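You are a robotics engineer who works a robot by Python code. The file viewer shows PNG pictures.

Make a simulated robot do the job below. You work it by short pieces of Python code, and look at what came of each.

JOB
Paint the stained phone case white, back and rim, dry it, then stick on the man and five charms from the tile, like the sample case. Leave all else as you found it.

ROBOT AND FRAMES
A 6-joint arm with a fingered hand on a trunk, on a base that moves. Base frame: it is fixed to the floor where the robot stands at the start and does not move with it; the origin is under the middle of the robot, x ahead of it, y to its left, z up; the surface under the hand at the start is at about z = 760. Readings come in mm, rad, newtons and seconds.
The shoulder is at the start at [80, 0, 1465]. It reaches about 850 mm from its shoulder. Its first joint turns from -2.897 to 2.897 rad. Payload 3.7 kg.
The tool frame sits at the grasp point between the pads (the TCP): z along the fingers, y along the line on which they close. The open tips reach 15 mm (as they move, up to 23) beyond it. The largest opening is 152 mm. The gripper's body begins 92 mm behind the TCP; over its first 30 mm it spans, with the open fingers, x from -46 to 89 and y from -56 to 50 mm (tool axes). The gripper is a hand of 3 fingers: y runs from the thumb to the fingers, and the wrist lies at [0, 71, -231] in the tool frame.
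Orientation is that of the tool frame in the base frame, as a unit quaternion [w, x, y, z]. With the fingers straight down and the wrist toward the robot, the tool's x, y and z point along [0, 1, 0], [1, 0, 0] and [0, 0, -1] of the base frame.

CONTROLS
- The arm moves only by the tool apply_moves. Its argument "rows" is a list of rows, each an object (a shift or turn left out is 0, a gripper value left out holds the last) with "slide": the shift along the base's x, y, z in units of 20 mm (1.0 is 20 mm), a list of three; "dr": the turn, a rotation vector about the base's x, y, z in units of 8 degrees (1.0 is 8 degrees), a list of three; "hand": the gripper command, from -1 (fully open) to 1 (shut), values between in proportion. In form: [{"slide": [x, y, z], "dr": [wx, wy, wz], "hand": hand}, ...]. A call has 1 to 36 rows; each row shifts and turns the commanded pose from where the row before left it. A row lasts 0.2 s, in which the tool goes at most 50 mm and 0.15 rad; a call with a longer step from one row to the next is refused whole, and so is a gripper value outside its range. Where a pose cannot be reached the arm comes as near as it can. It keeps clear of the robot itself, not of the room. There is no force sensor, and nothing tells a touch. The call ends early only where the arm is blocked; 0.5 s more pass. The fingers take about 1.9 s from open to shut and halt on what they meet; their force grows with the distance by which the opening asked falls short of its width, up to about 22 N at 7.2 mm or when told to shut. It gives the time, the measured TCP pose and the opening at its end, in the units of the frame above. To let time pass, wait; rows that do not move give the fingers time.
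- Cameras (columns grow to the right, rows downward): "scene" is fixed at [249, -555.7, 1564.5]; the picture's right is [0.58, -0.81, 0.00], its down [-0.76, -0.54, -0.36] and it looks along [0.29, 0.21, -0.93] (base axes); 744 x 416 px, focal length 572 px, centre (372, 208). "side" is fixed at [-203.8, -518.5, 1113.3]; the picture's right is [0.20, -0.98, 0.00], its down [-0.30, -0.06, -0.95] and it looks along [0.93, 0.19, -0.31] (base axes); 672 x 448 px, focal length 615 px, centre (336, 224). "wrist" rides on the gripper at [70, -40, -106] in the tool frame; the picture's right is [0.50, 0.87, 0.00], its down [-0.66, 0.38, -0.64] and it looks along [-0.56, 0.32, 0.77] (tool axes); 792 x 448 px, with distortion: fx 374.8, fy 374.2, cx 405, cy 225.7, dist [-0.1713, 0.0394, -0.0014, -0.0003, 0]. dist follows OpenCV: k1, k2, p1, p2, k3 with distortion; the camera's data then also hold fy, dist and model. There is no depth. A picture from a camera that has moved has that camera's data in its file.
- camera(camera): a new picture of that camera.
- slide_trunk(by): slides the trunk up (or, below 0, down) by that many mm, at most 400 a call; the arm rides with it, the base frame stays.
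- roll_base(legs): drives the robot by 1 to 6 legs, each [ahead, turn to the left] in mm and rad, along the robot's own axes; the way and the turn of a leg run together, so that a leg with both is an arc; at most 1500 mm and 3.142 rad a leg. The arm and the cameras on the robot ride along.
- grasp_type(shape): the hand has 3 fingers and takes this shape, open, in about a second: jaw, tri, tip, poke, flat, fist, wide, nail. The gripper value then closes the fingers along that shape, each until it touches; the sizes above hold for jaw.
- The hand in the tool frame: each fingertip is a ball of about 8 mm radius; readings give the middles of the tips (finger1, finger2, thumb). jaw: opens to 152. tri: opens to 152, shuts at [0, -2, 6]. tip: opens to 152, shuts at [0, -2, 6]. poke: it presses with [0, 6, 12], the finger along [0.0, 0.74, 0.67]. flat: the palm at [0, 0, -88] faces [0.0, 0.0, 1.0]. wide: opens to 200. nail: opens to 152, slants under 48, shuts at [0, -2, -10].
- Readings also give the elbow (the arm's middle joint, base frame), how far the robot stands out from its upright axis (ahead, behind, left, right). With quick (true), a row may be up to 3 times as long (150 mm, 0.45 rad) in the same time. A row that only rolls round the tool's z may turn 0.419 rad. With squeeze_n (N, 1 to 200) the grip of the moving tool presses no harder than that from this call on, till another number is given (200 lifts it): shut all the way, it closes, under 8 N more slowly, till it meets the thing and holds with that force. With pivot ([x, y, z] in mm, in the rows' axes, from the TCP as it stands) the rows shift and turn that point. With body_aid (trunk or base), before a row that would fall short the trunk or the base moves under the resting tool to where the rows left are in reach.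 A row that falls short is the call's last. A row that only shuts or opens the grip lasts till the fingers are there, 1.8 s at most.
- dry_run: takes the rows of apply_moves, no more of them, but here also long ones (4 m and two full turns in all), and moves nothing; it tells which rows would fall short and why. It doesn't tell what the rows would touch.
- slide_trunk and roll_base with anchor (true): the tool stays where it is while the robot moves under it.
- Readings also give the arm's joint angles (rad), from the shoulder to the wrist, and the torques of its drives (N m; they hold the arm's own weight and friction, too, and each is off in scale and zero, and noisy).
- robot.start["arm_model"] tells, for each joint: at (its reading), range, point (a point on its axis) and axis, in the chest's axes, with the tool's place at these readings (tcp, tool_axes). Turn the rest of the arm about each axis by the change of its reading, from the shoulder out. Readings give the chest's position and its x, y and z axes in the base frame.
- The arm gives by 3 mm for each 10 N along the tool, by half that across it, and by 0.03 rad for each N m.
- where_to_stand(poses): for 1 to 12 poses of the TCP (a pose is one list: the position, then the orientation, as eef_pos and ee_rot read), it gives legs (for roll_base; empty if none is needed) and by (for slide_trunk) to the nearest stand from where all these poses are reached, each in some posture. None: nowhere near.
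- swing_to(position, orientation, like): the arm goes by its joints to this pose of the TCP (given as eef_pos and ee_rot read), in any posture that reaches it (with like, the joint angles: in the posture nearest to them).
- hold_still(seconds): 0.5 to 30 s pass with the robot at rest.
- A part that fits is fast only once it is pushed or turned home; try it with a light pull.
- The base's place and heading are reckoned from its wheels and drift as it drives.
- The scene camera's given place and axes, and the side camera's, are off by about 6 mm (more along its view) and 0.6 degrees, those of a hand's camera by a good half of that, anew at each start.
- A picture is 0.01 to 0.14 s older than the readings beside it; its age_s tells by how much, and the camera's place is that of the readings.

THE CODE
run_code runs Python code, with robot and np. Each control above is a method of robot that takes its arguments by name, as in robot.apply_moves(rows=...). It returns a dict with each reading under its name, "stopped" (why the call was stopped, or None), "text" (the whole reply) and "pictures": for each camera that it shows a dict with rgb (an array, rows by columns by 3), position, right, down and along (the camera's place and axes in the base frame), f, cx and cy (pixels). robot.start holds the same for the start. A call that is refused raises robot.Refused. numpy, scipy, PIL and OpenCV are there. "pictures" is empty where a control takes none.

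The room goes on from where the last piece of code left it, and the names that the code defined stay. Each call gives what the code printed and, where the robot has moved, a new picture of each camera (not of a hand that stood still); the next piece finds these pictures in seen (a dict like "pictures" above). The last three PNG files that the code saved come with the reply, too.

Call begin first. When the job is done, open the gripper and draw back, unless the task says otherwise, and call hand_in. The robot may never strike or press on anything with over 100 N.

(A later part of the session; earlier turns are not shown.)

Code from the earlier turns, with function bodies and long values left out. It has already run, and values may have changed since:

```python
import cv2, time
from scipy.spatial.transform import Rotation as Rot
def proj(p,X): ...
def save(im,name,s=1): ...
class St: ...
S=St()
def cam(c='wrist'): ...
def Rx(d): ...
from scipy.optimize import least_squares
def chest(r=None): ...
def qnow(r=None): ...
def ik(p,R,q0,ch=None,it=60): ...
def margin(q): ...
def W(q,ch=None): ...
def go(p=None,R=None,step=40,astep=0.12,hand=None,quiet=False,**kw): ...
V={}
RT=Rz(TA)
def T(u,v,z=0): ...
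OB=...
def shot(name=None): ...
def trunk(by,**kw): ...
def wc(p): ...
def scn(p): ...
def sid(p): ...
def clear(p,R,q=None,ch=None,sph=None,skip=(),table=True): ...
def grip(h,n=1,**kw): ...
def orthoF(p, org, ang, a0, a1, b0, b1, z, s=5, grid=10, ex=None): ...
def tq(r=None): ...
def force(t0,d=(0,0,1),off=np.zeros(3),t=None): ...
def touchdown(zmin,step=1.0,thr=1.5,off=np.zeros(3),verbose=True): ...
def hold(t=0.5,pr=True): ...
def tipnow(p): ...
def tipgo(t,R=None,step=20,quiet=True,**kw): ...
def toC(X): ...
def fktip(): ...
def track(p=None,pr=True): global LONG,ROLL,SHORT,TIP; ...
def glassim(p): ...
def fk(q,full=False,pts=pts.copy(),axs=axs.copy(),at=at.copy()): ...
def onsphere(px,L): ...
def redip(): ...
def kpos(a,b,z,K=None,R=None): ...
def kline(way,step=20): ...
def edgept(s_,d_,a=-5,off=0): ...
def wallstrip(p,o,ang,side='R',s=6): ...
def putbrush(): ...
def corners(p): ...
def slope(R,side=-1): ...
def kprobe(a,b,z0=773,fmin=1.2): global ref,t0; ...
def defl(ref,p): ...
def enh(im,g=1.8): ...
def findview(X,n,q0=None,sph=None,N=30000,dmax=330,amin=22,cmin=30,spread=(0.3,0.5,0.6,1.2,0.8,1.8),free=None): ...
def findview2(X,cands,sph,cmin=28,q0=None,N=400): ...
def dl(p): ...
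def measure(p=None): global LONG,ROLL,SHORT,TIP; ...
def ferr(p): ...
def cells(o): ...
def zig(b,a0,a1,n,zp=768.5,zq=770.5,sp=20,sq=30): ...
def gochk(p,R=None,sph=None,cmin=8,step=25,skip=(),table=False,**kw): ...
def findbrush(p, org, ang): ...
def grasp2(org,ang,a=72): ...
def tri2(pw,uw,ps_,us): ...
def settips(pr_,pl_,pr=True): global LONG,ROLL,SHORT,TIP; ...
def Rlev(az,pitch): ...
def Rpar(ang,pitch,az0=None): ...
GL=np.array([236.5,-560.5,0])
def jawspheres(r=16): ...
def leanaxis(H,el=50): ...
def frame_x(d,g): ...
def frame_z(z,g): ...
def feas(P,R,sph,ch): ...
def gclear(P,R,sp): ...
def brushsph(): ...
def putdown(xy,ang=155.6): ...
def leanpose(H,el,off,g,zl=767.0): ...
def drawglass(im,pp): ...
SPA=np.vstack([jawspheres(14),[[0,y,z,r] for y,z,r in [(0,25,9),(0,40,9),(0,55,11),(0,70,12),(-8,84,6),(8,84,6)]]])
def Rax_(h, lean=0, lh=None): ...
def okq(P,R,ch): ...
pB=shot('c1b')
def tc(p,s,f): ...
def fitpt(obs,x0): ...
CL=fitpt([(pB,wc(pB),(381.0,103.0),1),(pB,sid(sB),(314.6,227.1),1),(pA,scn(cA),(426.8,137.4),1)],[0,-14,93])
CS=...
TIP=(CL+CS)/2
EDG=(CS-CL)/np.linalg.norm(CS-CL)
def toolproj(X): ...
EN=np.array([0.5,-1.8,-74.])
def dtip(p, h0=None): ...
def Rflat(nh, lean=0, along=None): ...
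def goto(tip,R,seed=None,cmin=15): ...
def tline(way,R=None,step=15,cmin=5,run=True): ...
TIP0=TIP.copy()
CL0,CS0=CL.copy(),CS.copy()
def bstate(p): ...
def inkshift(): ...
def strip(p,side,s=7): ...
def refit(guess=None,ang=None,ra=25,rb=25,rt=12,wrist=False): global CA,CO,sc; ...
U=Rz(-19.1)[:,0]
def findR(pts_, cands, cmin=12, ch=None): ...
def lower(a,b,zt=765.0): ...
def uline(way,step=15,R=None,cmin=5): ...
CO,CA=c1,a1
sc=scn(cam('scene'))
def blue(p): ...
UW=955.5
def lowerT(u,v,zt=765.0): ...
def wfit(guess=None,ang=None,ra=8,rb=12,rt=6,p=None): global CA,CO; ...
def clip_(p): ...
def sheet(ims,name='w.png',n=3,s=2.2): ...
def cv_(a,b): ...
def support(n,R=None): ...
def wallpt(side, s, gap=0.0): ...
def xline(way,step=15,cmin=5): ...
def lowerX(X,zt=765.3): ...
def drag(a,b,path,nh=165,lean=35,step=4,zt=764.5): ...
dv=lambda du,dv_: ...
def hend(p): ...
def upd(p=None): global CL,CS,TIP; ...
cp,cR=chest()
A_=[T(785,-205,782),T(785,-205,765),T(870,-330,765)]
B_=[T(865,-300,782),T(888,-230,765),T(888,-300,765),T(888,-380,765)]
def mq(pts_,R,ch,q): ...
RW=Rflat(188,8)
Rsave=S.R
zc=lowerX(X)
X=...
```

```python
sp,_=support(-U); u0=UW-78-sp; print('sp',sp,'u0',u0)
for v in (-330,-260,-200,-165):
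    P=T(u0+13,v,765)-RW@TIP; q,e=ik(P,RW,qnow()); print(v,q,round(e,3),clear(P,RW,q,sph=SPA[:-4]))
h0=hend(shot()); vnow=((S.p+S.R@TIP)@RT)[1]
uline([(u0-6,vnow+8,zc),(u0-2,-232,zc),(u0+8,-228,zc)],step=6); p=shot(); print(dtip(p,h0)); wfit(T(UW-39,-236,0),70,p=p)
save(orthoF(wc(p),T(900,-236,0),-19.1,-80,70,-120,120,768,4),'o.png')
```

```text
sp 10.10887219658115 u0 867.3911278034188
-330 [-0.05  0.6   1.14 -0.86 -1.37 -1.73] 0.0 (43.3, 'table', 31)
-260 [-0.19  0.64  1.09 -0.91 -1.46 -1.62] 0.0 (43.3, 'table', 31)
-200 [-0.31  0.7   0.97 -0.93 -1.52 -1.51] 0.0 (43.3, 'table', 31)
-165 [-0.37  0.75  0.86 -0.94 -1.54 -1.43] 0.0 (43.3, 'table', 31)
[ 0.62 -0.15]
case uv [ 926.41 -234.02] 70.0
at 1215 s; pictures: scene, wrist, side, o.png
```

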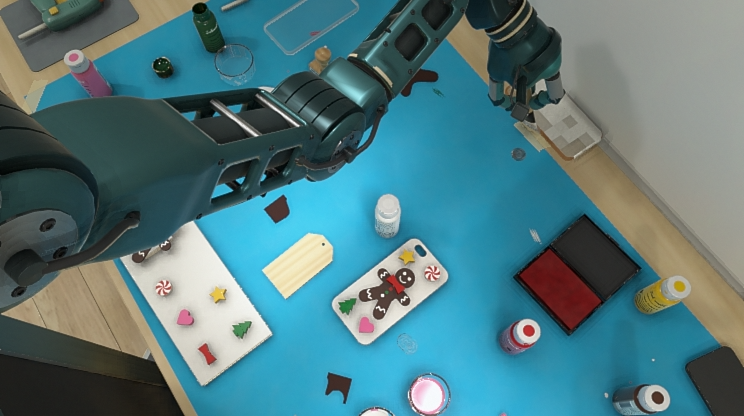

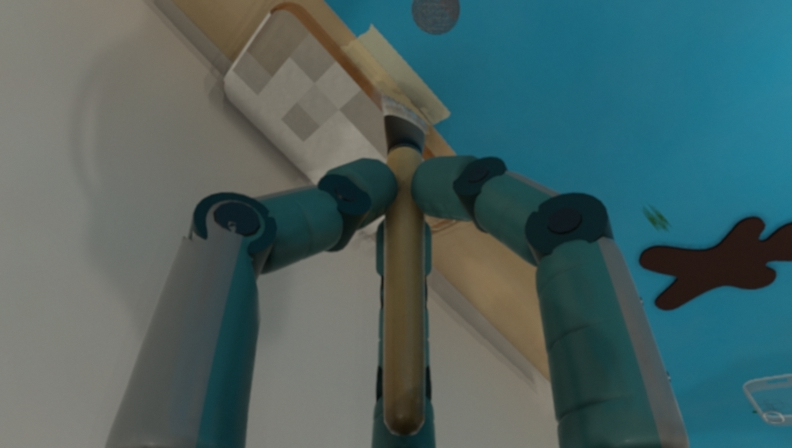

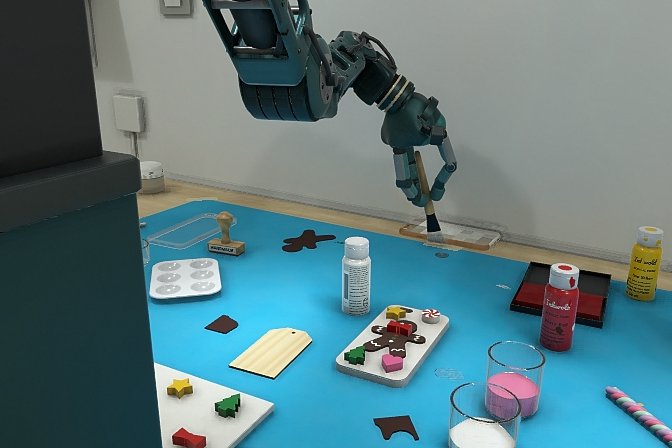

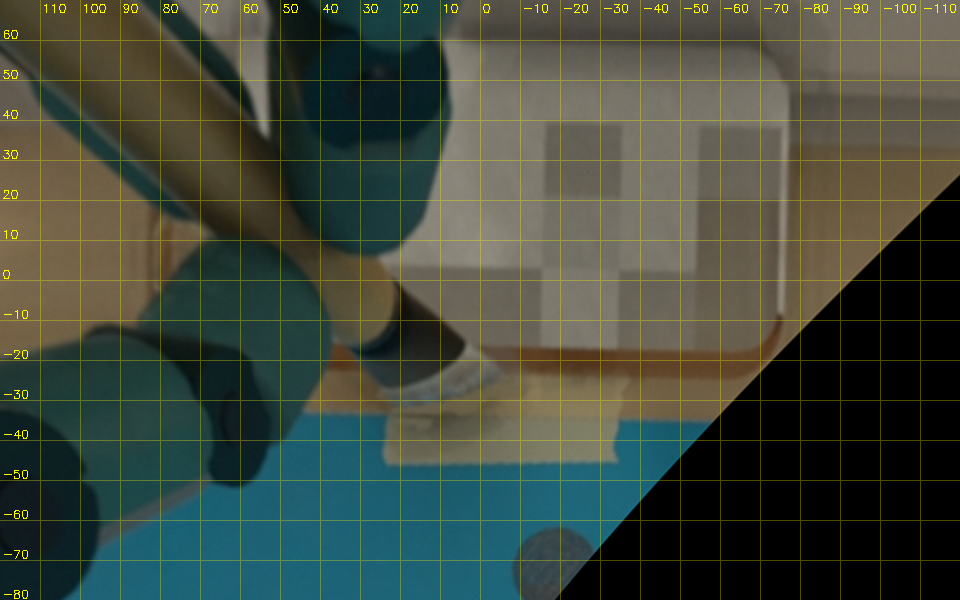

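```python
UW=959; u0=UW-78-sp; print(u0)
uline([(u0+13,-228,zc)],step=4); print(dtip(shot(),h0),toC(fktip()))
ims=[]
for v in (-283,-162,-283,-162,-228):
    uline([(u0+13,v,zc)],step=14); p=shot(); print(v,dtip(p,h0),round(fktip()[2],1)); ims.append(clip_(p))
uline([(u0-8,-228,zc)],step=5); uline([(u0-45,-228,790)],step=15); p=shot(); ims.append(clip_(p)); sheet(ims)
s=cam('side'); save(s['rgb'][205:265,380:520],'s.png',7)
```

```text
870.8911278034188
[5.88 1.89] [  6.01  43.82 763.83]
-283 [6.15 4.79] 765.1
-162 [5.01 2.22] 765.0
-283 [5.05 5.95] 765.0
-162 [4.55 1.12] 765.2
handle not found
-228 [nan nan] 766.6
at 1229 s; pictures: scene, wrist, side, w.png, s.png
```

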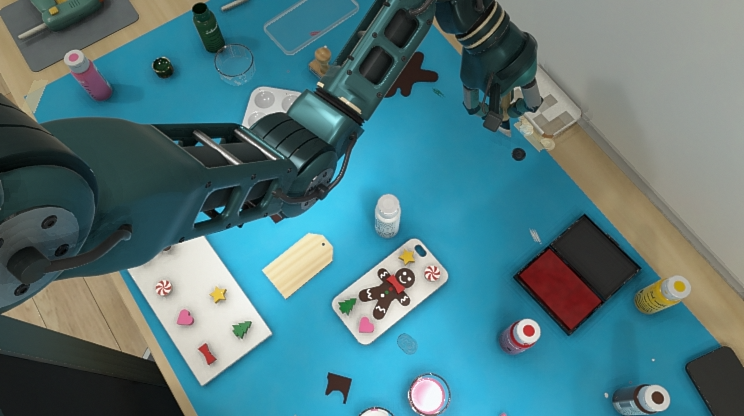

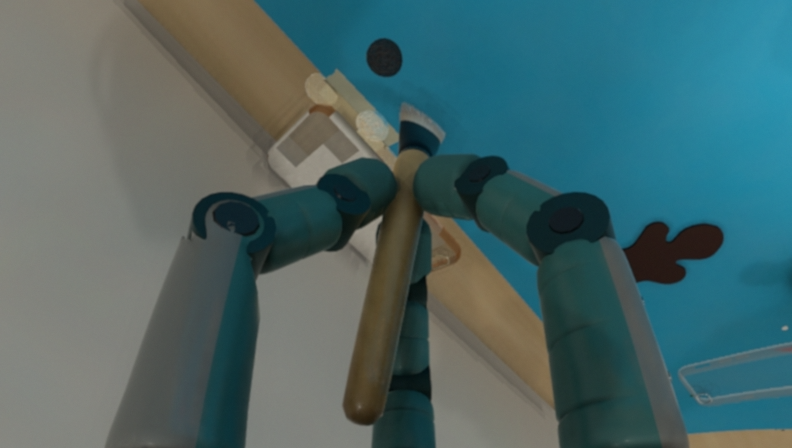

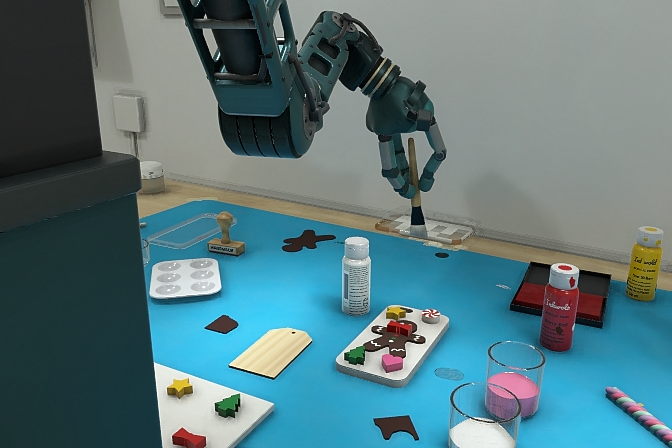

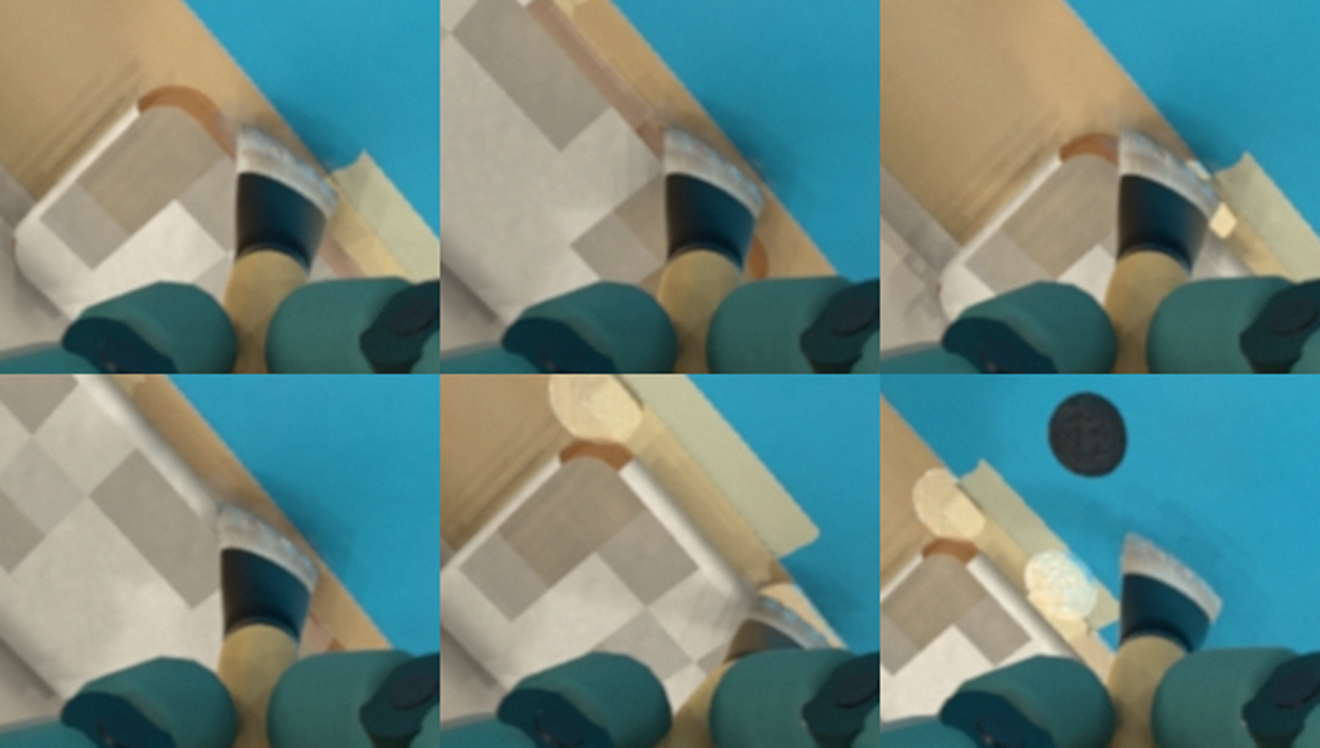

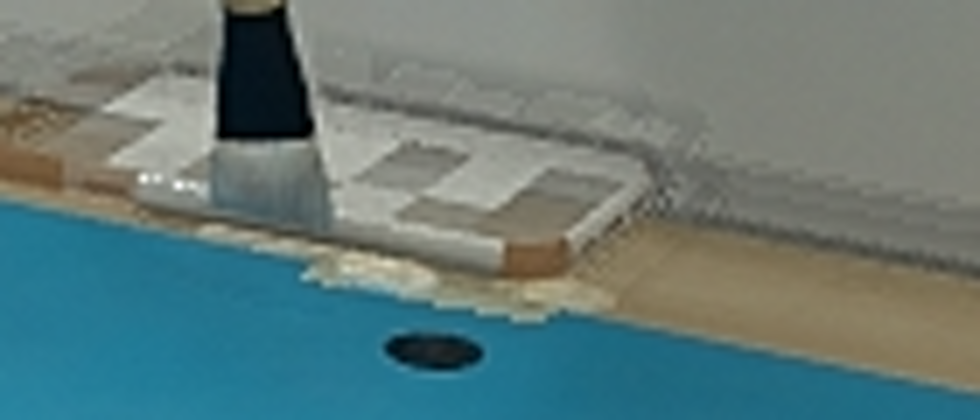

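```python
uline([(800,-228,815)],step=15); hold(8); p=shot('x1'); s=cam('side'); c=cam('scene')
save(np.hstack([cv2.resize(p['rgb'][85:165,370:450],None,fx=6,fy=6,interpolation=cv2.INTER_CUBIC),tc(p,s,sid),tc(p,c,scn)]),'w.png')
save(orthoF(scn(c),T(880,-220,0),-19.1,-120,90,-130,130,761,4),'o.png')
```

```text
hold 1238.0 9.9 [[11.6, 6.0, 6.0], [-11.2, 6.3, 5.2], [-0.1, -11.9, 6.5]] [667.5, -458.6, 901.2] [0.56, 12.65, 0.03, 4.89, -0.75, 0.42, -0.05]
[419 224]
[500 134]
at 1238 s; pictures: scene, wrist, side, w.png, o.png
```

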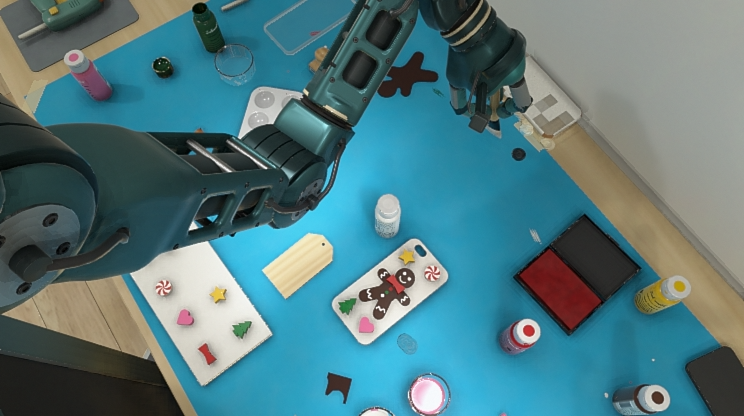

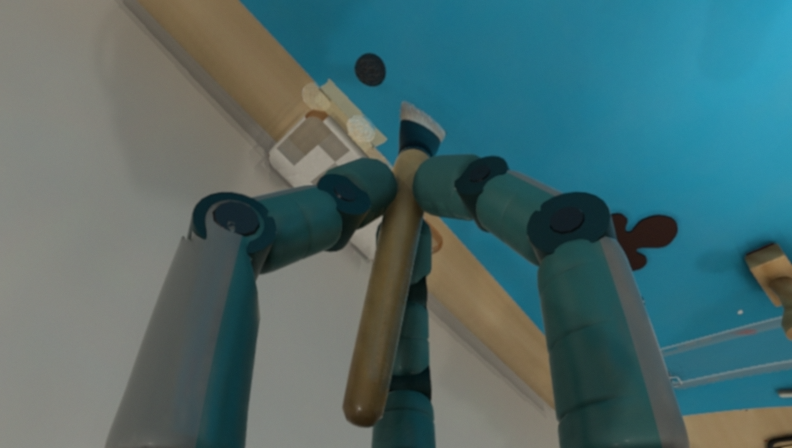

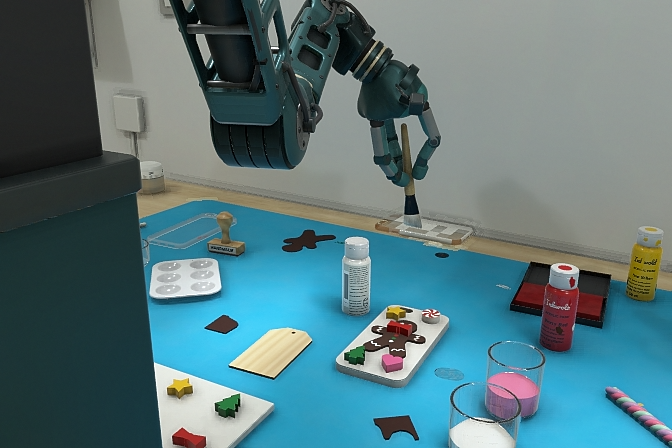

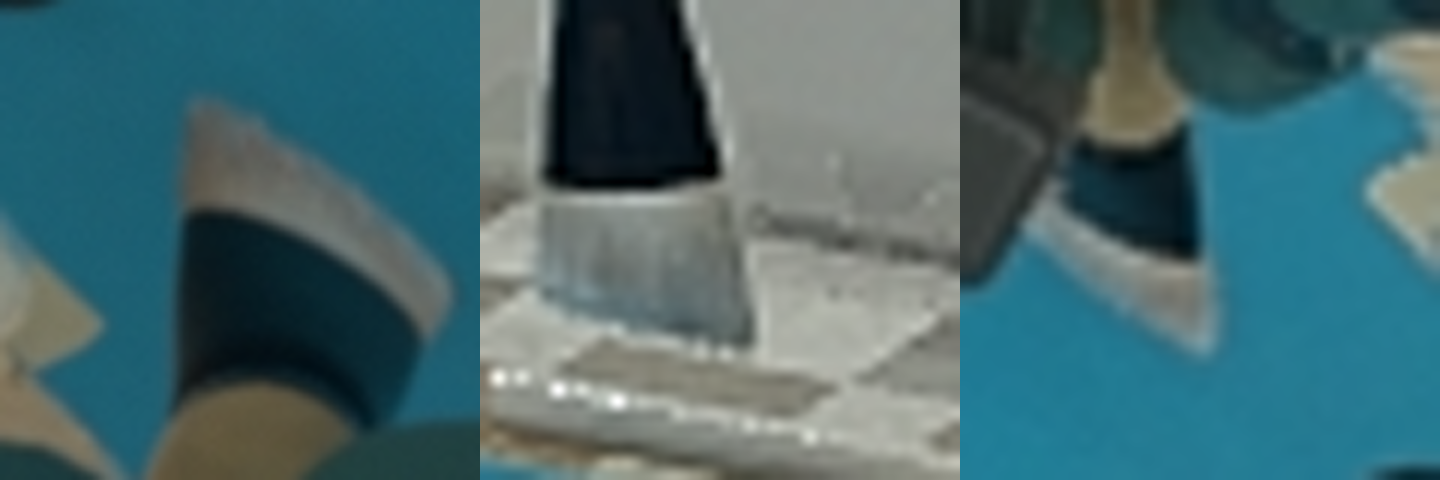

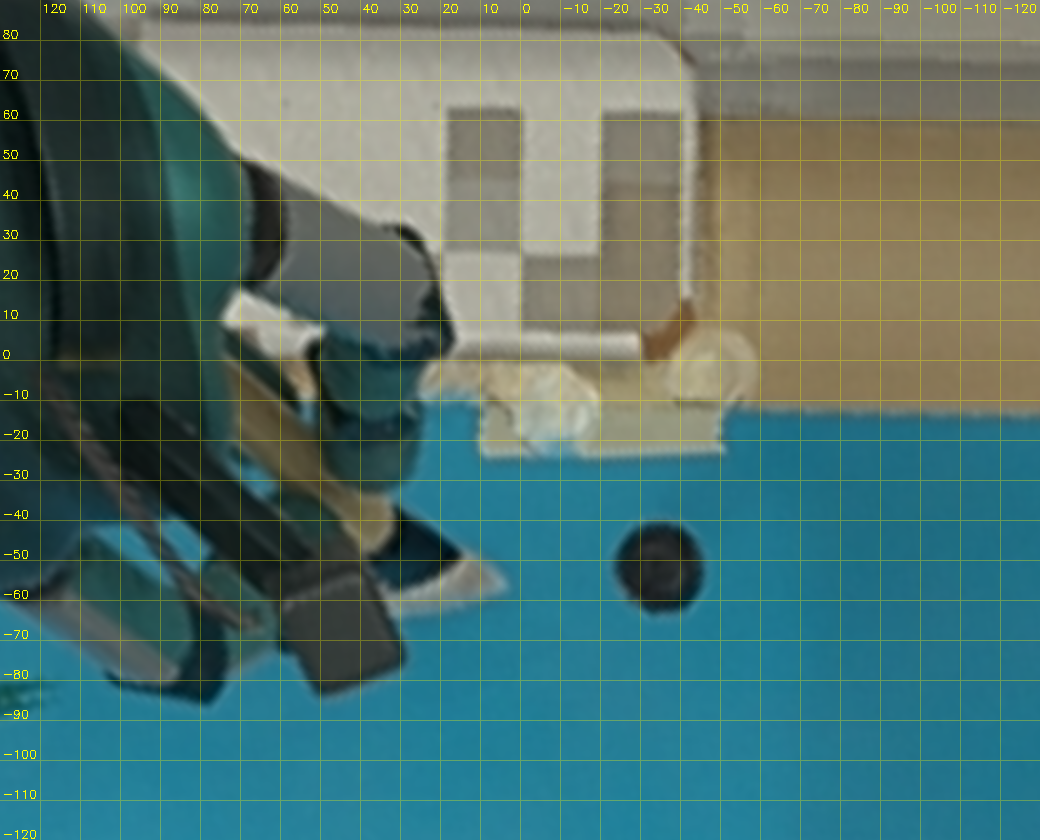

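```python
def tipcorners(p):
    F=cv2.resize(blue(p)[80:165,355:470],None,fx=4,fy=4,interpolation=cv2.INTER_CUBIC); im=p['rgb'][80:165,355:470].astype(np.float32)
    f=cv2.GaussianBlur(cv2.resize((im[...,2]-im[...,0])/(im[...,2]+im[...,0]+10),None,fx=4,fy=4,interpolation=cv2.INTER_CUBIC),(0,0),2)
    m=(f<0.33).astype(np.uint8); m[int((146-80)*4):]=0; n,lab,st,cen=cv2.connectedComponentsWithStats(m)
    k=min([k for k in range(1,n) if st[k,4]>1500],key=lambda k:np.linalg.norm(cen[k]-[200,150])); y,x=np.nonzero(lab==k); o=[]
    for d_ in ([-1,-0.8],[1,-0.45]):
        sc_=x*d_[0]+y*d_[1]; kk=sc_>sc_.max()-1.5; o.append([(x[kk].mean()+.5)/4-.5+355,(y[kk].mean()+.5)/4-.5+80])
    return np.array(o)
def hend(p):
    im=cv2.GaussianBlur(p['rgb'][360:448,310:490].astype(np.float32),(0,0),1.0); up=lambda A:cv2.resize(A,None,fx=4,fy=4,interpolation=cv2.INTER_LINEAR)
    F=up((im[...,0]-im[...,2])/(im[...,0]+im[...,2]+8)); G=up(im.mean(2)); bg=np.median(np.c_[G[:,:30],G[:,-30:]])
    for m in ((F>0.08)&(G<max(70,0.9*bg)),(F>-0.1)&(G<0.7*bg),(F>0.08)):
        m=cv2.morphologyEx(m.astype(np.uint8),cv2.MORPH_OPEN,cv2.getStructuringElement(cv2.MORPH_ELLIPSE,(81,81)))
        n,lab,st,cen=cv2.connectedComponentsWithStats(m); ks=[k for k in range(1,n) if 12000<st[k,4]<75000 and st[k,1]==0 and st[k,2]<280]
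        if ks:
            k=min(ks,key=lambda k:abs(cen[k][0]-385)); y,x=np.nonzero(lab==k); yb=y.max(); return np.array([x[y>yb-80].mean()/4+310,yb/4+360])
    print('handle not found'); return np.array([np.nan,np.nan])
M0=np.r_[tipcorners(pB).ravel(),hend(pB)]; print(M0)
PIV=np.array([0,0,6.])
def bmove(x,X): return PIV+Rot.from_rotvec(np.radians([x[0],x[1],0])).apply(Rot.from_rotvec(np.radians([0,0,x[2]])).apply(X-PIV)+[0,0,x[3]])+[x[4],x[5],0]
def bfit(p,apply=True):
    global CL,CS,TIP,EDG,HR
    m=np.r_[tipcorners(p).ravel(),hend(p)]-M0; base=np.concatenate([toolproj(X) for X in (CL0,CS0,EN)])
    r=least_squares(lambda x:np.r_[np.concatenate([toolproj(bmove(x,X)) for X in (CL0,CS0,EN)])-base-m,x[4:]*1.5],np.zeros(6))
    a,b=bmove(r.x,CL0),bmove(r.x,CS0); print('brush tilt,roll,slide',r.x,'res',np.abs(r.fun).max().round(1),'CL',a,'CS',b)
    if apply:
        assert np.abs(r.fun).max()<3; CL,CS=a,b; TIP=(a+b)/2; EDG=(b-a)/np.linalg.norm(b-a); HR=hend(p)
    return r.x
bfit(V['mv0'],False); bfit(V['x1'])
cp,cR=chest(); sk=OB.pop('whiteg')
for dz in (80,110,140):
    r=findR([np.r_[GL[:2],z] for z in (835,765)],[(nh,Rax_(nh)) for nh in range(100,260,15)],cmin=15,ch=(cp+[0,0,dz],cR)); print(dz,[(x[0],x[1],x[2].round(1).tolist()) for x in r])
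OB['whiteg']=sk
```

```text
[380.88 103.8  430.08 125.45 406.32 438.5 ]
brush tilt,roll,slide [-1.13  0.45  8.65  1.29 -0.14 -0.34] res 0.5 CL [ -0.41 -10.84  93.42] CS [-0.1  17.08 85.54]
brush tilt,roll,slide [-6.11  2.61  7.56  1.32 -0.01  0.05] res 0.3 CL [ 2.8  -2.81 94.  ] CS [ 3.31 24.31 83.69]
80 [(130, 44.8, [0.9, -0.2, 2.3, -0.7, -1.8, -2.2]), (145, 37.6, [0.9, -0.2, 2.4, -0.6, -1.7, -2.4]), (160, 33.3, [1.0, -0.3, 2.4, -0.4, -1.5, -2.6]), (175, 33.7, [1.0, -0.3, 2.4, -0.2, -1.5, -2.9]), (205, 35.9, [1.2, -0.3, 2.4, 0.3, -1.5, 2.8]), (220, 34.8, [1.3, -0.3, 2.4, 0.4, -1.6, 2.5]), (235, 34.5, [1.3, -0.2, 2.4, 0.6, -1.7, 2.3]), (250, 35.1, [1.4, -0.2, 2.3, 0.7, -1.9, 2.1])]
110 [(115, 44.8, [0.9, -0.2, 2.2, -0.7, -1.9, -1.9]), (130, 43.6, [0.9, -0.2, 2.2, -0.7, -1.7, -2.1]), (145, 35.9, [0.9, -0.3, 2.3, -0.5, -1.6, -2.3]), (160, 31.9, [1.0, -0.3, 2.3, -0.4, -1.4, -2.6]), (175, 32.6, [1.0, -0.3, 2.3, -0.2, -1.3, -2.9]), (205, 35.9, [1.2, -0.3, 2.3, 0.3, -1.3, 2.8]), (220, 34.8, [1.3, -0.3, 2.3, 0.5, -1.5, 2.5]), (235, 34.5, [1.3, -0.3, 2.3, 0.6, -1.6, 2.2]), (250, 35.1, [1.4, -0.2, 2.2, 0.7, -1.8, 2.0])]
140 [(115, 44.8, [0.9, -0.2, 2.1, -0.7, -1.8, -1.8]), (130, 44.0, [0.9, -0.2, 2.1, -0.7, -1.6, -2.0]), (145, 36.5, [0.9, -0.3, 2.2, -0.6, -1.5, -2.3]), (160, 32.6, [1.0, -0.3, 2.2, -0.4, -1.3, -2.5]), (175, 33.3, [1.0, -0.3, 2.2, -0.2, -1.2, -2.8]), (205, 35.9, [1.2, -0.3, 2.2, 0.3, -1.2, 2.7]), (220, 34.8, [1.3, -0.3, 2.2, 0.5, -1.3, 2.4]), (235, 34.5, [1.3, -0.3, 2.2, 0.6, -1.5, 2.2]), (250, 35.1, [1.4, -0.2, 2.1, 0.7, -1.7, 1.9])]
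at 1238 s; pictures: none, as the robot has not moved
```

```python
trunk(110)
RG=Rax_(130); goto(np.r_[GL[:2],845],RG,seed=[0.9,-0.2,2.2,-0.7,-1.7,-2.1]); tipgo(np.r_[GL[:2],822]); p=shot('dp0')
im=p['rgb'].copy(); t=np.linspace(0,2*np.pi,40)
for z,r in ((810,27.5),(775,25)):
    for u in proj(wc(p),np.c_[GL[0]+r*np.cos(t),GL[1]+r*np.sin(t),np.full(40,z)]): cv2.circle(im,(int(u[0]),int(u[1])),1,(255,0,0),-1)
save(im[0:200,300:540],'w.png',4); print(tipnow(p),fktip())
```

```text
trunk [130.9, -296.0, 1412.1] [666.3, -456.9, 1010.0] None
[ 236.51 -559.71  822.37] [ 236.2  -561.37  823.08]
at 1245 s; pictures: scene, wrist, side, w.png
```

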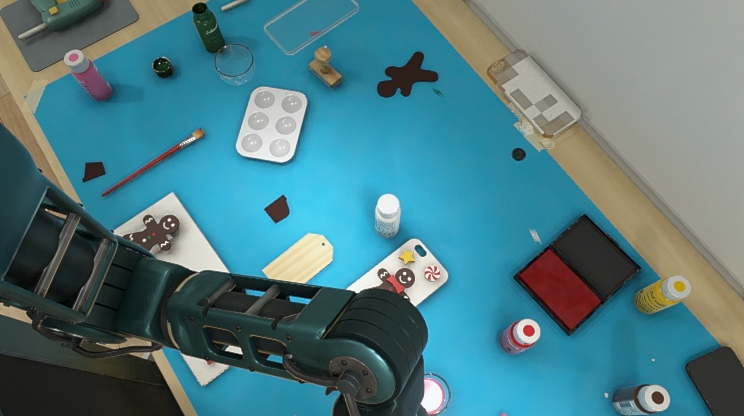

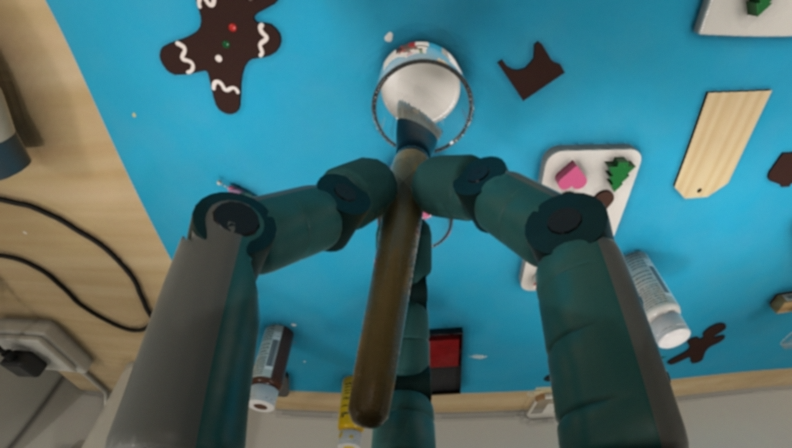

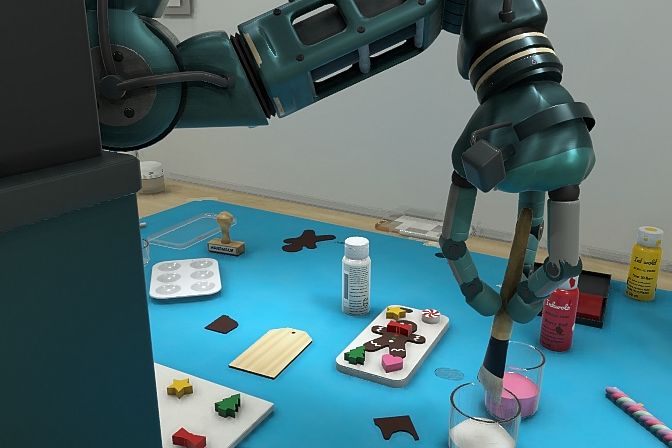

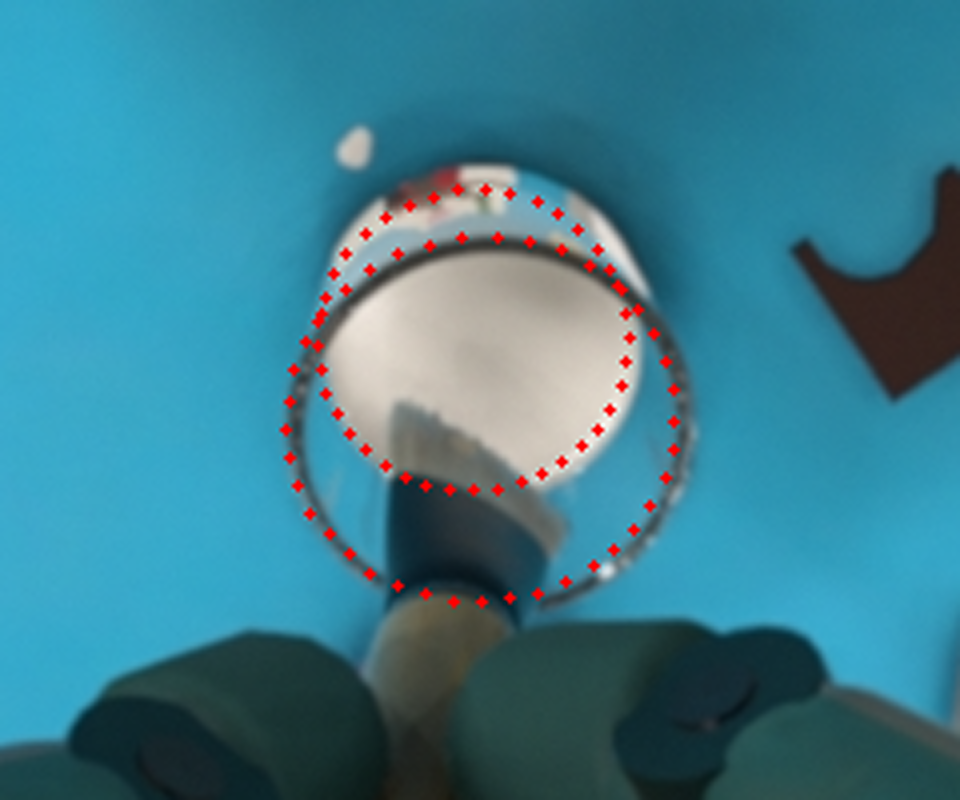

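```python
tipgo(np.r_[GL[:2],773],step=10)
ok=touchdown(S.p[2]-9,0.8,0.9,off=TIP,verbose=True); print(ok,fktip(),W(qnow())[0][2]+(W(qnow())[1]@CL)[2])
assert ok
off=np.r_[TIP[:2]*0.8,0]; grip(0.76); go(S.p+S.R@off,step=4,quiet=True); hold(0.5,False); p1=shot()
grip(1.0,squeeze_n=15); hold(1.0); p2=shot()
save(np.hstack([p1['rgb'][:,280:540],p2['rgb'][:,280:540]]),'w.png',2)
```

```text
z 861.0 meas 861.5 fk 861.9 F 0.19 [ 0.47  3.45  5.31 -0.61  0.25 -0.07]
z 860.2 meas 861.6 fk 861.9 F 0.39 [ 0.48  3.61  5.14 -0.61  0.24 -0.06]
z 859.4 meas 861.1 fk 861.4 F 3.11 [ 0.52  3.11  4.38 -0.45  0.16 -0.08]
True [ 236.66 -561.53  772.52] 767.3686700411947
0.76 gap 19.2 [[13.7, 8.1, 6.3], [-15.3, 8.4, 5.5], [0.0, -17.2, 5.4]] [230.4, -571.0, 861.4]
1.0 gap 12.2 [[11.9, 6.4, 4.8], [-12.0, 7.4, 5.0], [-0.3, -10.7, 5.2]] [235.1, -563.6, 860.7]
hold 1253.8 12.2 [[11.9, 6.4, 4.8], [-12.0, 7.4, 5.0], [-0.3, -10.7, 5.2]] [235.0, -563.5, 860.7] [0.54, 3.33, -0.04, 5.13, -0.61, 0.23, -0.07]
at 1254 s; pictures: scene, wrist, side, w.png
```

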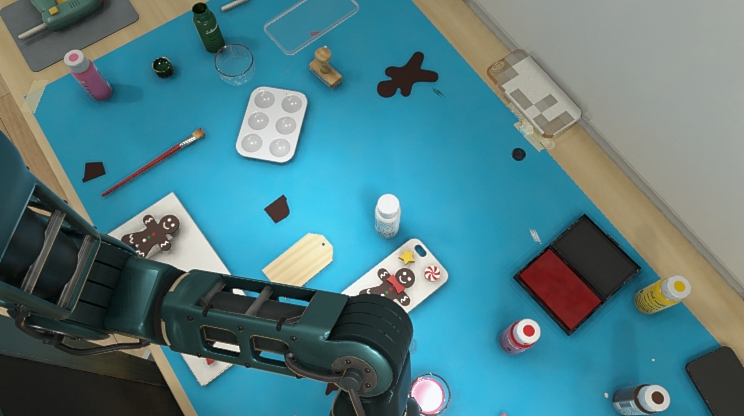

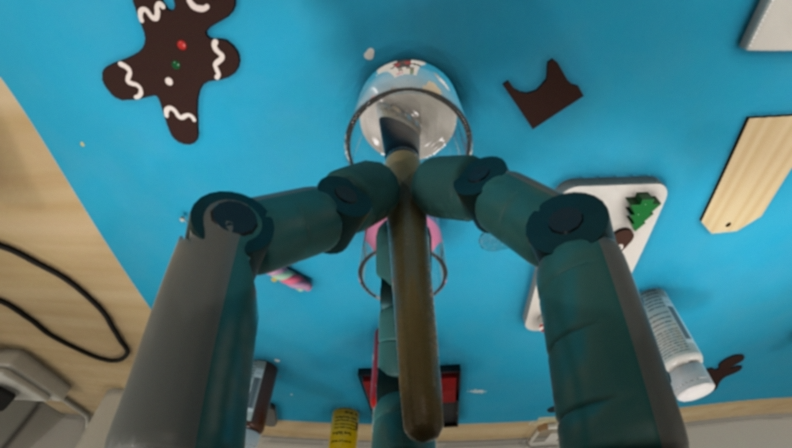

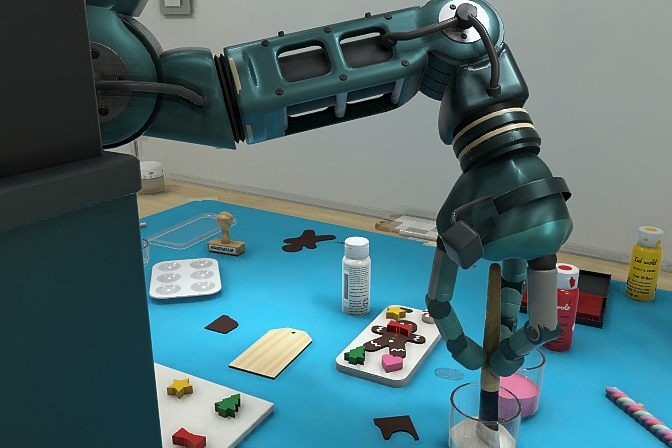

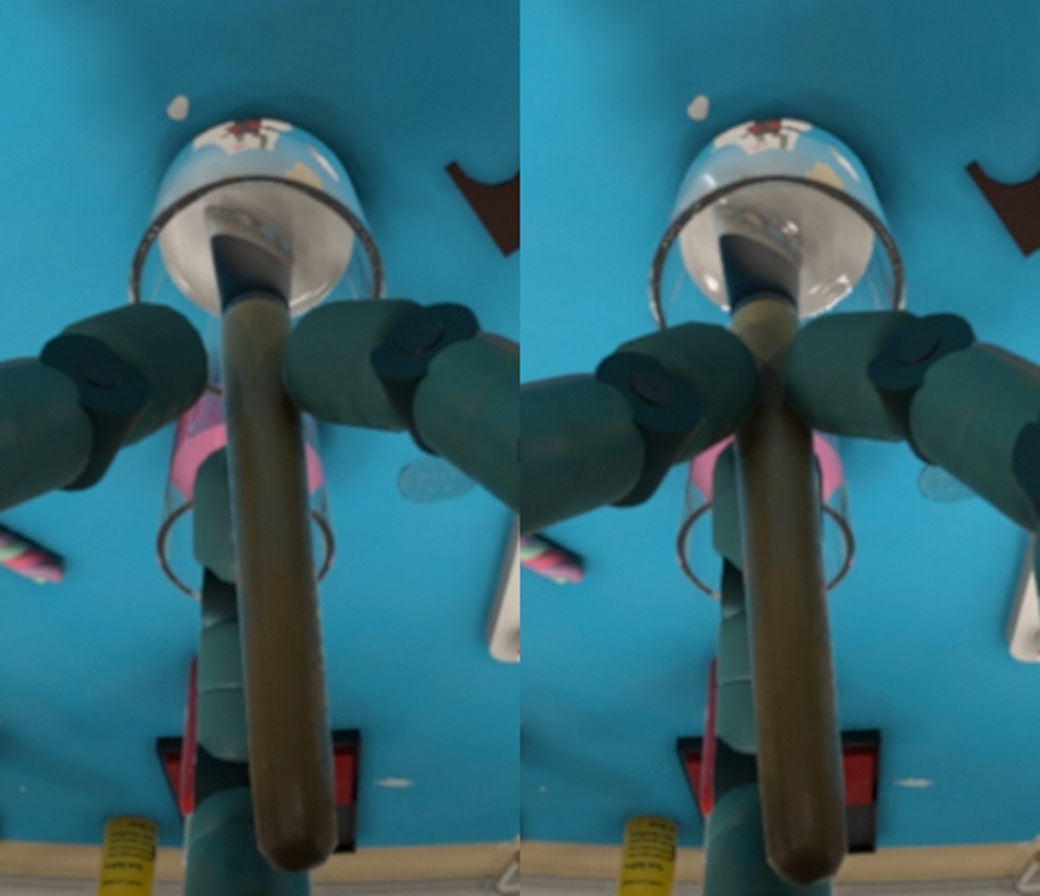

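```python
go(S.p+[0,0,75],step=12,quiet=True); TIP=TIP0.copy()
goto(T(740,-300,905),Rflat(188,8),seed=[-0.2,0.4,1.4,-0.9,-1.5,-1.6]); trunk(-100); hold(1,False); p=shot('x2'); x=bfit(p)
save(p['rgb'][80:165,355:470],'w.png',6)
refit(T(920,-182,0),70.5,ra=10,rb=6,rt=4); save(orthoF(sc,T(900,-200,0),-19.1,-70,80,-130,130,768,4),'o.png')
```

```text
trunk [131.3, -296.4, 1312.3] [583.6, -495.5, 888.7] None
brush tilt,roll,slide [ 1.96  0.13 11.1   0.23 -0.26 -0.53] res 0.8 CL [ -0.5  -15.73  91.67] CS [-1.34 12.57 85.31]
coarse 7.5 [ 808.46 -476.79] 71.5
case [ 807.06 -476.43] 69.88 grow -0.8 n 49 mad 0.34
moved [47.77  8.63  0.  ] -0.1 uv [ 918.52 -186.12]
at 1262 s; pictures: scene, wrist, side, w.png, o.png
```

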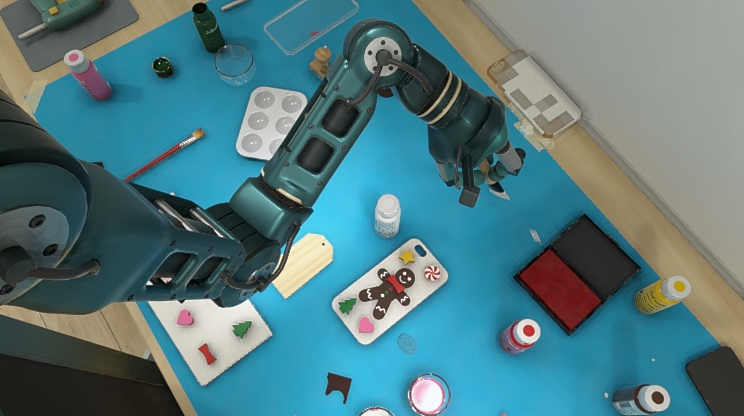

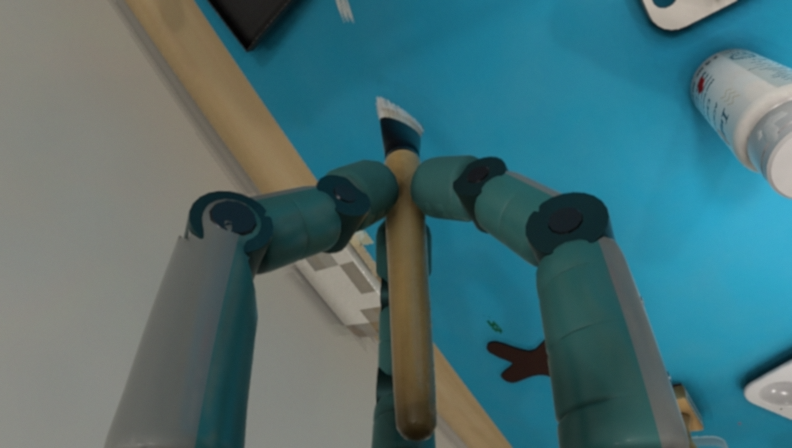

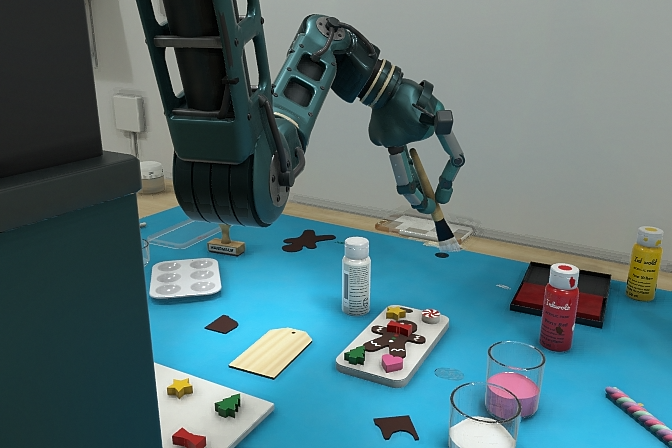

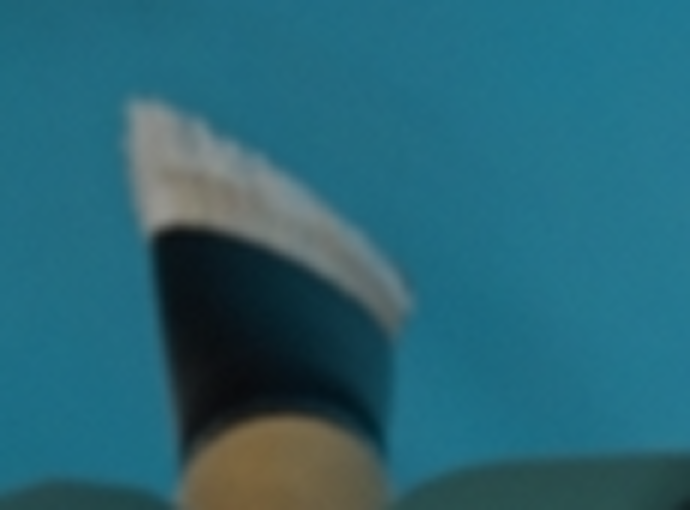

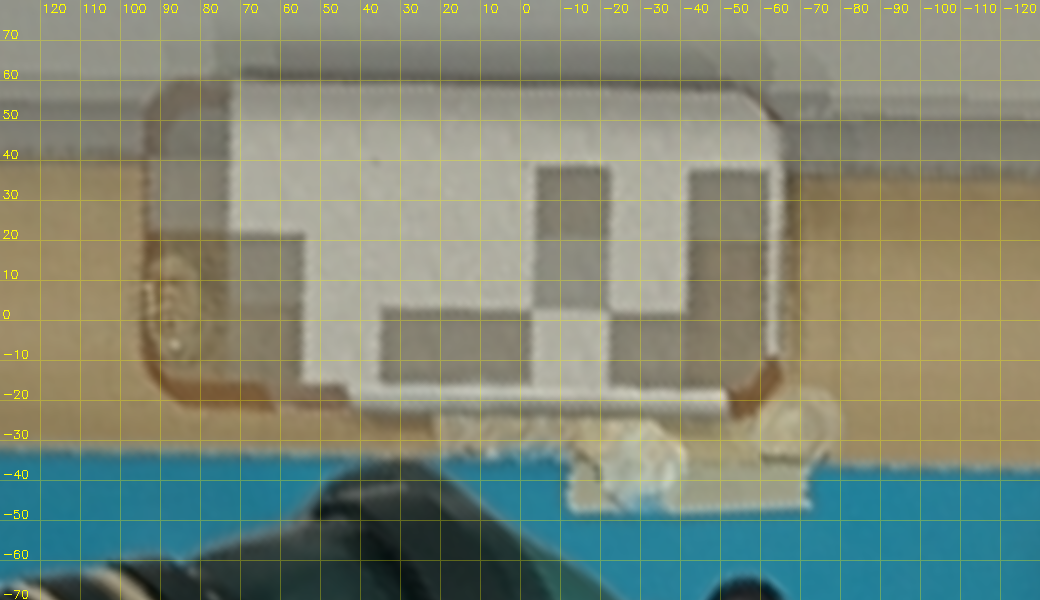

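```python
CO=T(920,-184.5,0); CA=70.0
def Rup(nh,lean=0,along=0):
    # like Rflat, but about the brush's own axis
    ez=(TIP-PIV)/np.linalg.norm(TIP-PIV); ey=EDG-ez*(EDG@ez); ey/=np.linalg.norm(ey); B=np.stack([np.cross(ey,ez),ey,ez],1)
    return Rax_(nh,lean)@Rx(along)@B.T
def Rflat(nh,lean=0,along=None):
    ez=(TIP-PIV)/np.linalg.norm(TIP-PIV); return Rup(nh,lean,np.degrees(np.arcsin(-EDG@ez)) if along is None else along)
cp,cR=chest()
for dz in (-40,-15):
  for nh in (161,175,190,205):
    for ln in (4,10):
        R=Rup(nh,ln); o=[]
        for v in (-110,-190,-270,-340):
            q,e=ik(T(890,v,766)-R@CL,R,qnow(),(cp+[0,0,dz],cR)); o.append((round(min(margin(q),q[2]-0.36),2),clear(T(890,v,766)-R@CL,R,None,sph=SPA[:-6],table=False)[0]) if e<1e-3 else None)
        print(dz,nh,ln,o)
```

```text
-40 161 4 [None, None, (np.float64(0.24), 9.0), (np.float64(0.26), 9.0)]
-40 161 10 [(np.float64(0.14), 23.4), (0.32, 23.4), (0.36, 23.4), (0.44, 23.4)]
-40 175 4 [None, (np.float64(0.36), 20.6), (0.48, 20.6), (np.float64(0.5), 20.6)]
-40 175 10 [(0.4, 34.5), (0.41, 34.5), (0.47, 34.5), (0.54, 34.5)]
-40 190 4 [(np.float64(0.34), 23.2), (0.53, 23.2), (0.57, 23.2), (0.64, 23.2)]
-40 190 10 [(0.5, 42.3), (0.52, 42.3), (0.58, 42.3), (0.65, 42.3)]
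-40 205 4 [(np.float64(0.54), 22.9), (0.62, 22.9), (0.65, 22.9), (0.53, 22.9)]
-40 205 10 [(0.61, 32.7), (0.63, 32.7), (0.64, 32.7), (0.51, 32.7)]
-15 161 4 [None, None, (np.float64(0.02), 9.0), (np.float64(0.08), 9.0)]
-15 161 10 [None, (np.float64(0.39), 23.4), (0.43, 23.4), (0.51, 23.4)]
-15 175 4 [None, (np.float64(0.22), 20.6), (np.float64(0.39), 20.6), (np.float64(0.4), 20.6)]
-15 175 10 [(np.float64(0.37), 34.5), (0.48, 34.5), (0.53, 34.5), (0.61, 34.5)]
-15 190 4 [(np.float64(0.19), 23.2), (np.float64(0.48), 23.2), (np.float64(0.58), 23.2), (np.float64(0.57), 23.2)]
-15 190 10 [(0.57, 42.3), (0.59, 42.3), (0.65, 42.3), (0.72, 42.3)]
-15 205 4 [(np.float64(0.45), 22.9), (np.float64(0.64), 22.9), (0.69, 22.9), (0.57, 22.9)]
-15 205 10 [(0.69, 32.7), (0.71, 32.7), (0.66, 32.7), (0.54, 32.7)]
at 1262 s; pictures: none, as the robot has not moved
```

```python
AXS=((CL+CS)/2-PIV)/np.linalg.norm((CL+CS)/2-PIV)
_bfit=bfit
def bfit(p=None,mode='L'):
    global AXS,TIP
    x=_bfit(shot() if p is None else p); AXS=(TIP-PIV)/np.linalg.norm(TIP-PIV)
    if mode=='L': TIP=CL.copy()
    return x
def Rup(nh,lean=0,along=0):
    ey=EDG-AXS*(EDG@AXS); ey/=np.linalg.norm(ey); B=np.stack([np.cross(ey,AXS),ey,AXS],1)
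    return Rax_(nh,lean)@Rx(along)@B.T
def Rflat(nh,lean=0,along=None): return Rup(nh,lean,np.degrees(np.arcsin(-EDG@AXS)) if along is None else along)
def topz(u,v,z0=775):
    uline([(u,v,781),(u,v,z0)],step=10); T0=[tq()]; z=z0
    while z>765:
        z-=0.6; uline([(u,v,z)]); f=force(np.mean(T0[-3:],0),off=TIP)
        if f>0.9: break
        if f<0.35: T0.append(tq())
    zf=fktip()[2]; print('top: cmd',round(z,1),'fk',round(zf,1),'F',round(f,2)); uline([(u,v,779)],step=8); assert f>0.9; return zf+0.15*min(f,3)
def setz(u,v,zf):
    # lower until the arm model reads zf; returns the commanded height
    uline([(u,v,779),(u,v,773)],step=12); z=773+zf-fktip()[2]; uline([(u,v,z)],step=4)
    e=fktip()[2]-zf
    if abs(e)>0.6: z-=0.7*e; uline([(u,v,z)])
    print('z cmd',round(z,1),'fk',round(fktip()[2],1)); return z
TIP=CL.copy(); RW=Rup(180,10)
goto(T(860,-140,790),RW); ZT=topz(891,-140)
zc=setz(866,-140,ZT-2.7); h0=hend(shot()); u0=UW-78-3
uline([(u0+12,-140,zc)],step=4); p=shot(); print(dtip(p,h0),fktip()[2]); save(clip_(p),'w.png',4)
```

```text
top: cmd 770.8 fk 768.7 F 1.81
z cmd 768.1 fk 766.7
[5.58 2.89] 766.3076332675864
at 1276 s; pictures: scene, wrist, side, w.png
```

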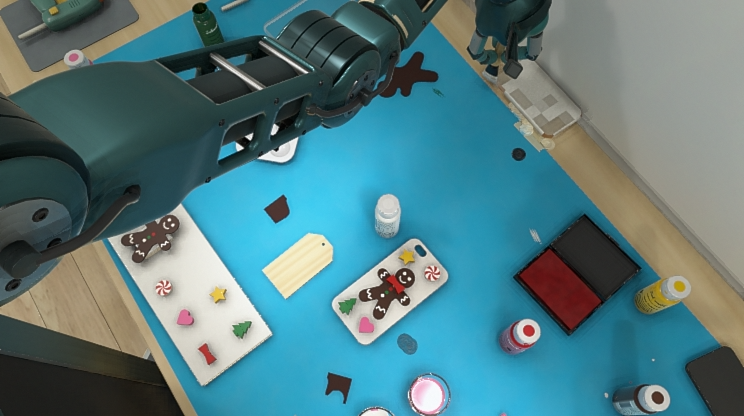

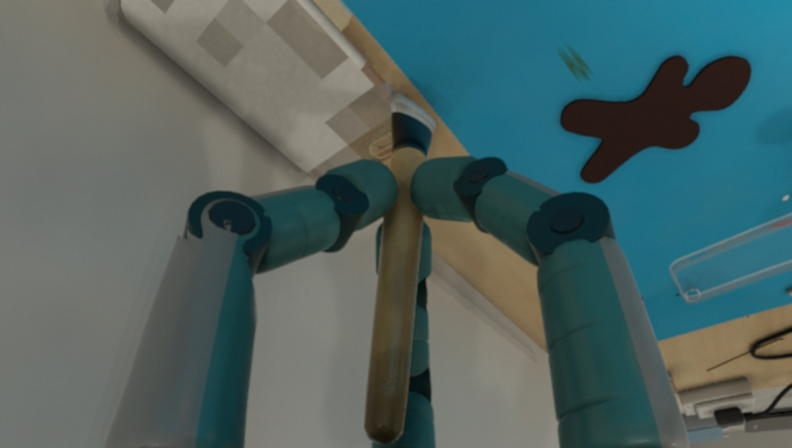

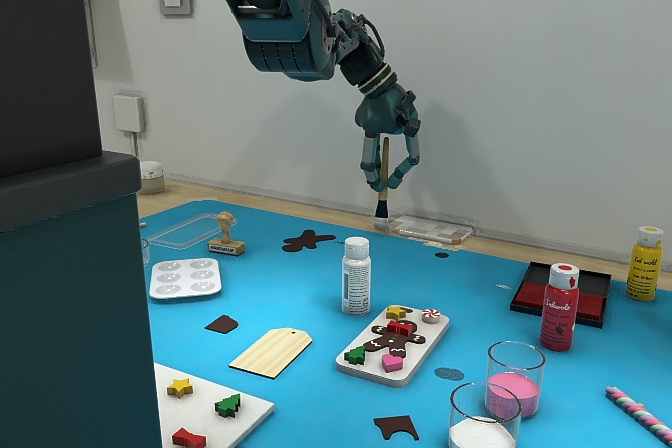

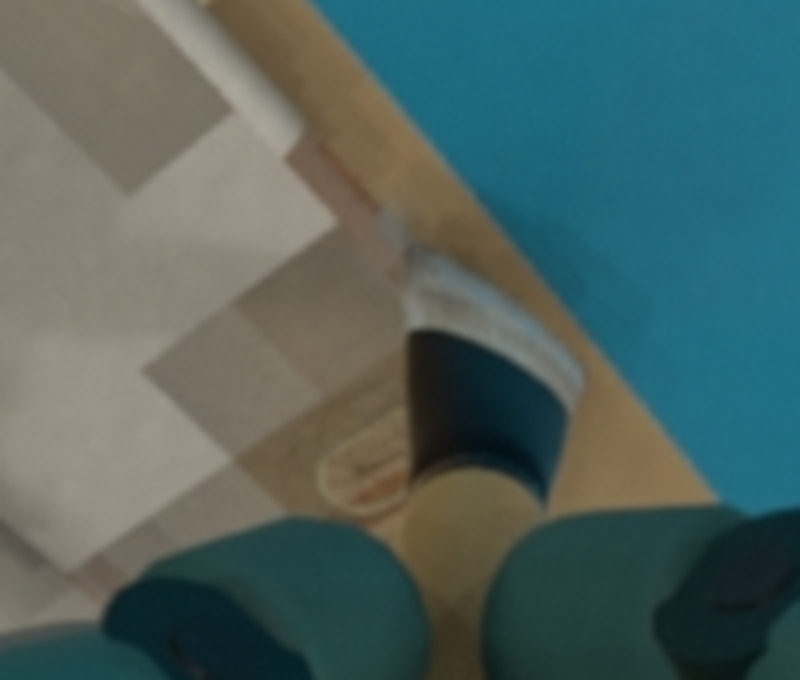

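```python
def scrubv(vs,u,step=12):
    ims=[]
    for v in vs:
        uline([(u,v,zc)],step=step); p=shot(); d=dtip(p,h0); print(v,d,round(fktip()[2],1)); ims.append(clip_(p))
        if not (2<np.linalg.norm(d)<12): print('deflection out of range'); break
    return ims
ims=scrubv((-168,-121,-160,-120,-150,-120),u0+12.5); sheet(ims)
```

```text
-168 [4.55 5.69] 765.6
-121 [5.59 2.91] 765.6
-160 [4.89 4.44] 766.7
-120 [3.94 3.74] 766.2
-150 [2.79 4.2 ] 766.5
-120 [-0.34  1.85] 764.7
deflection out of range
at 1284 s; pictures: scene, wrist, side, w.png
```

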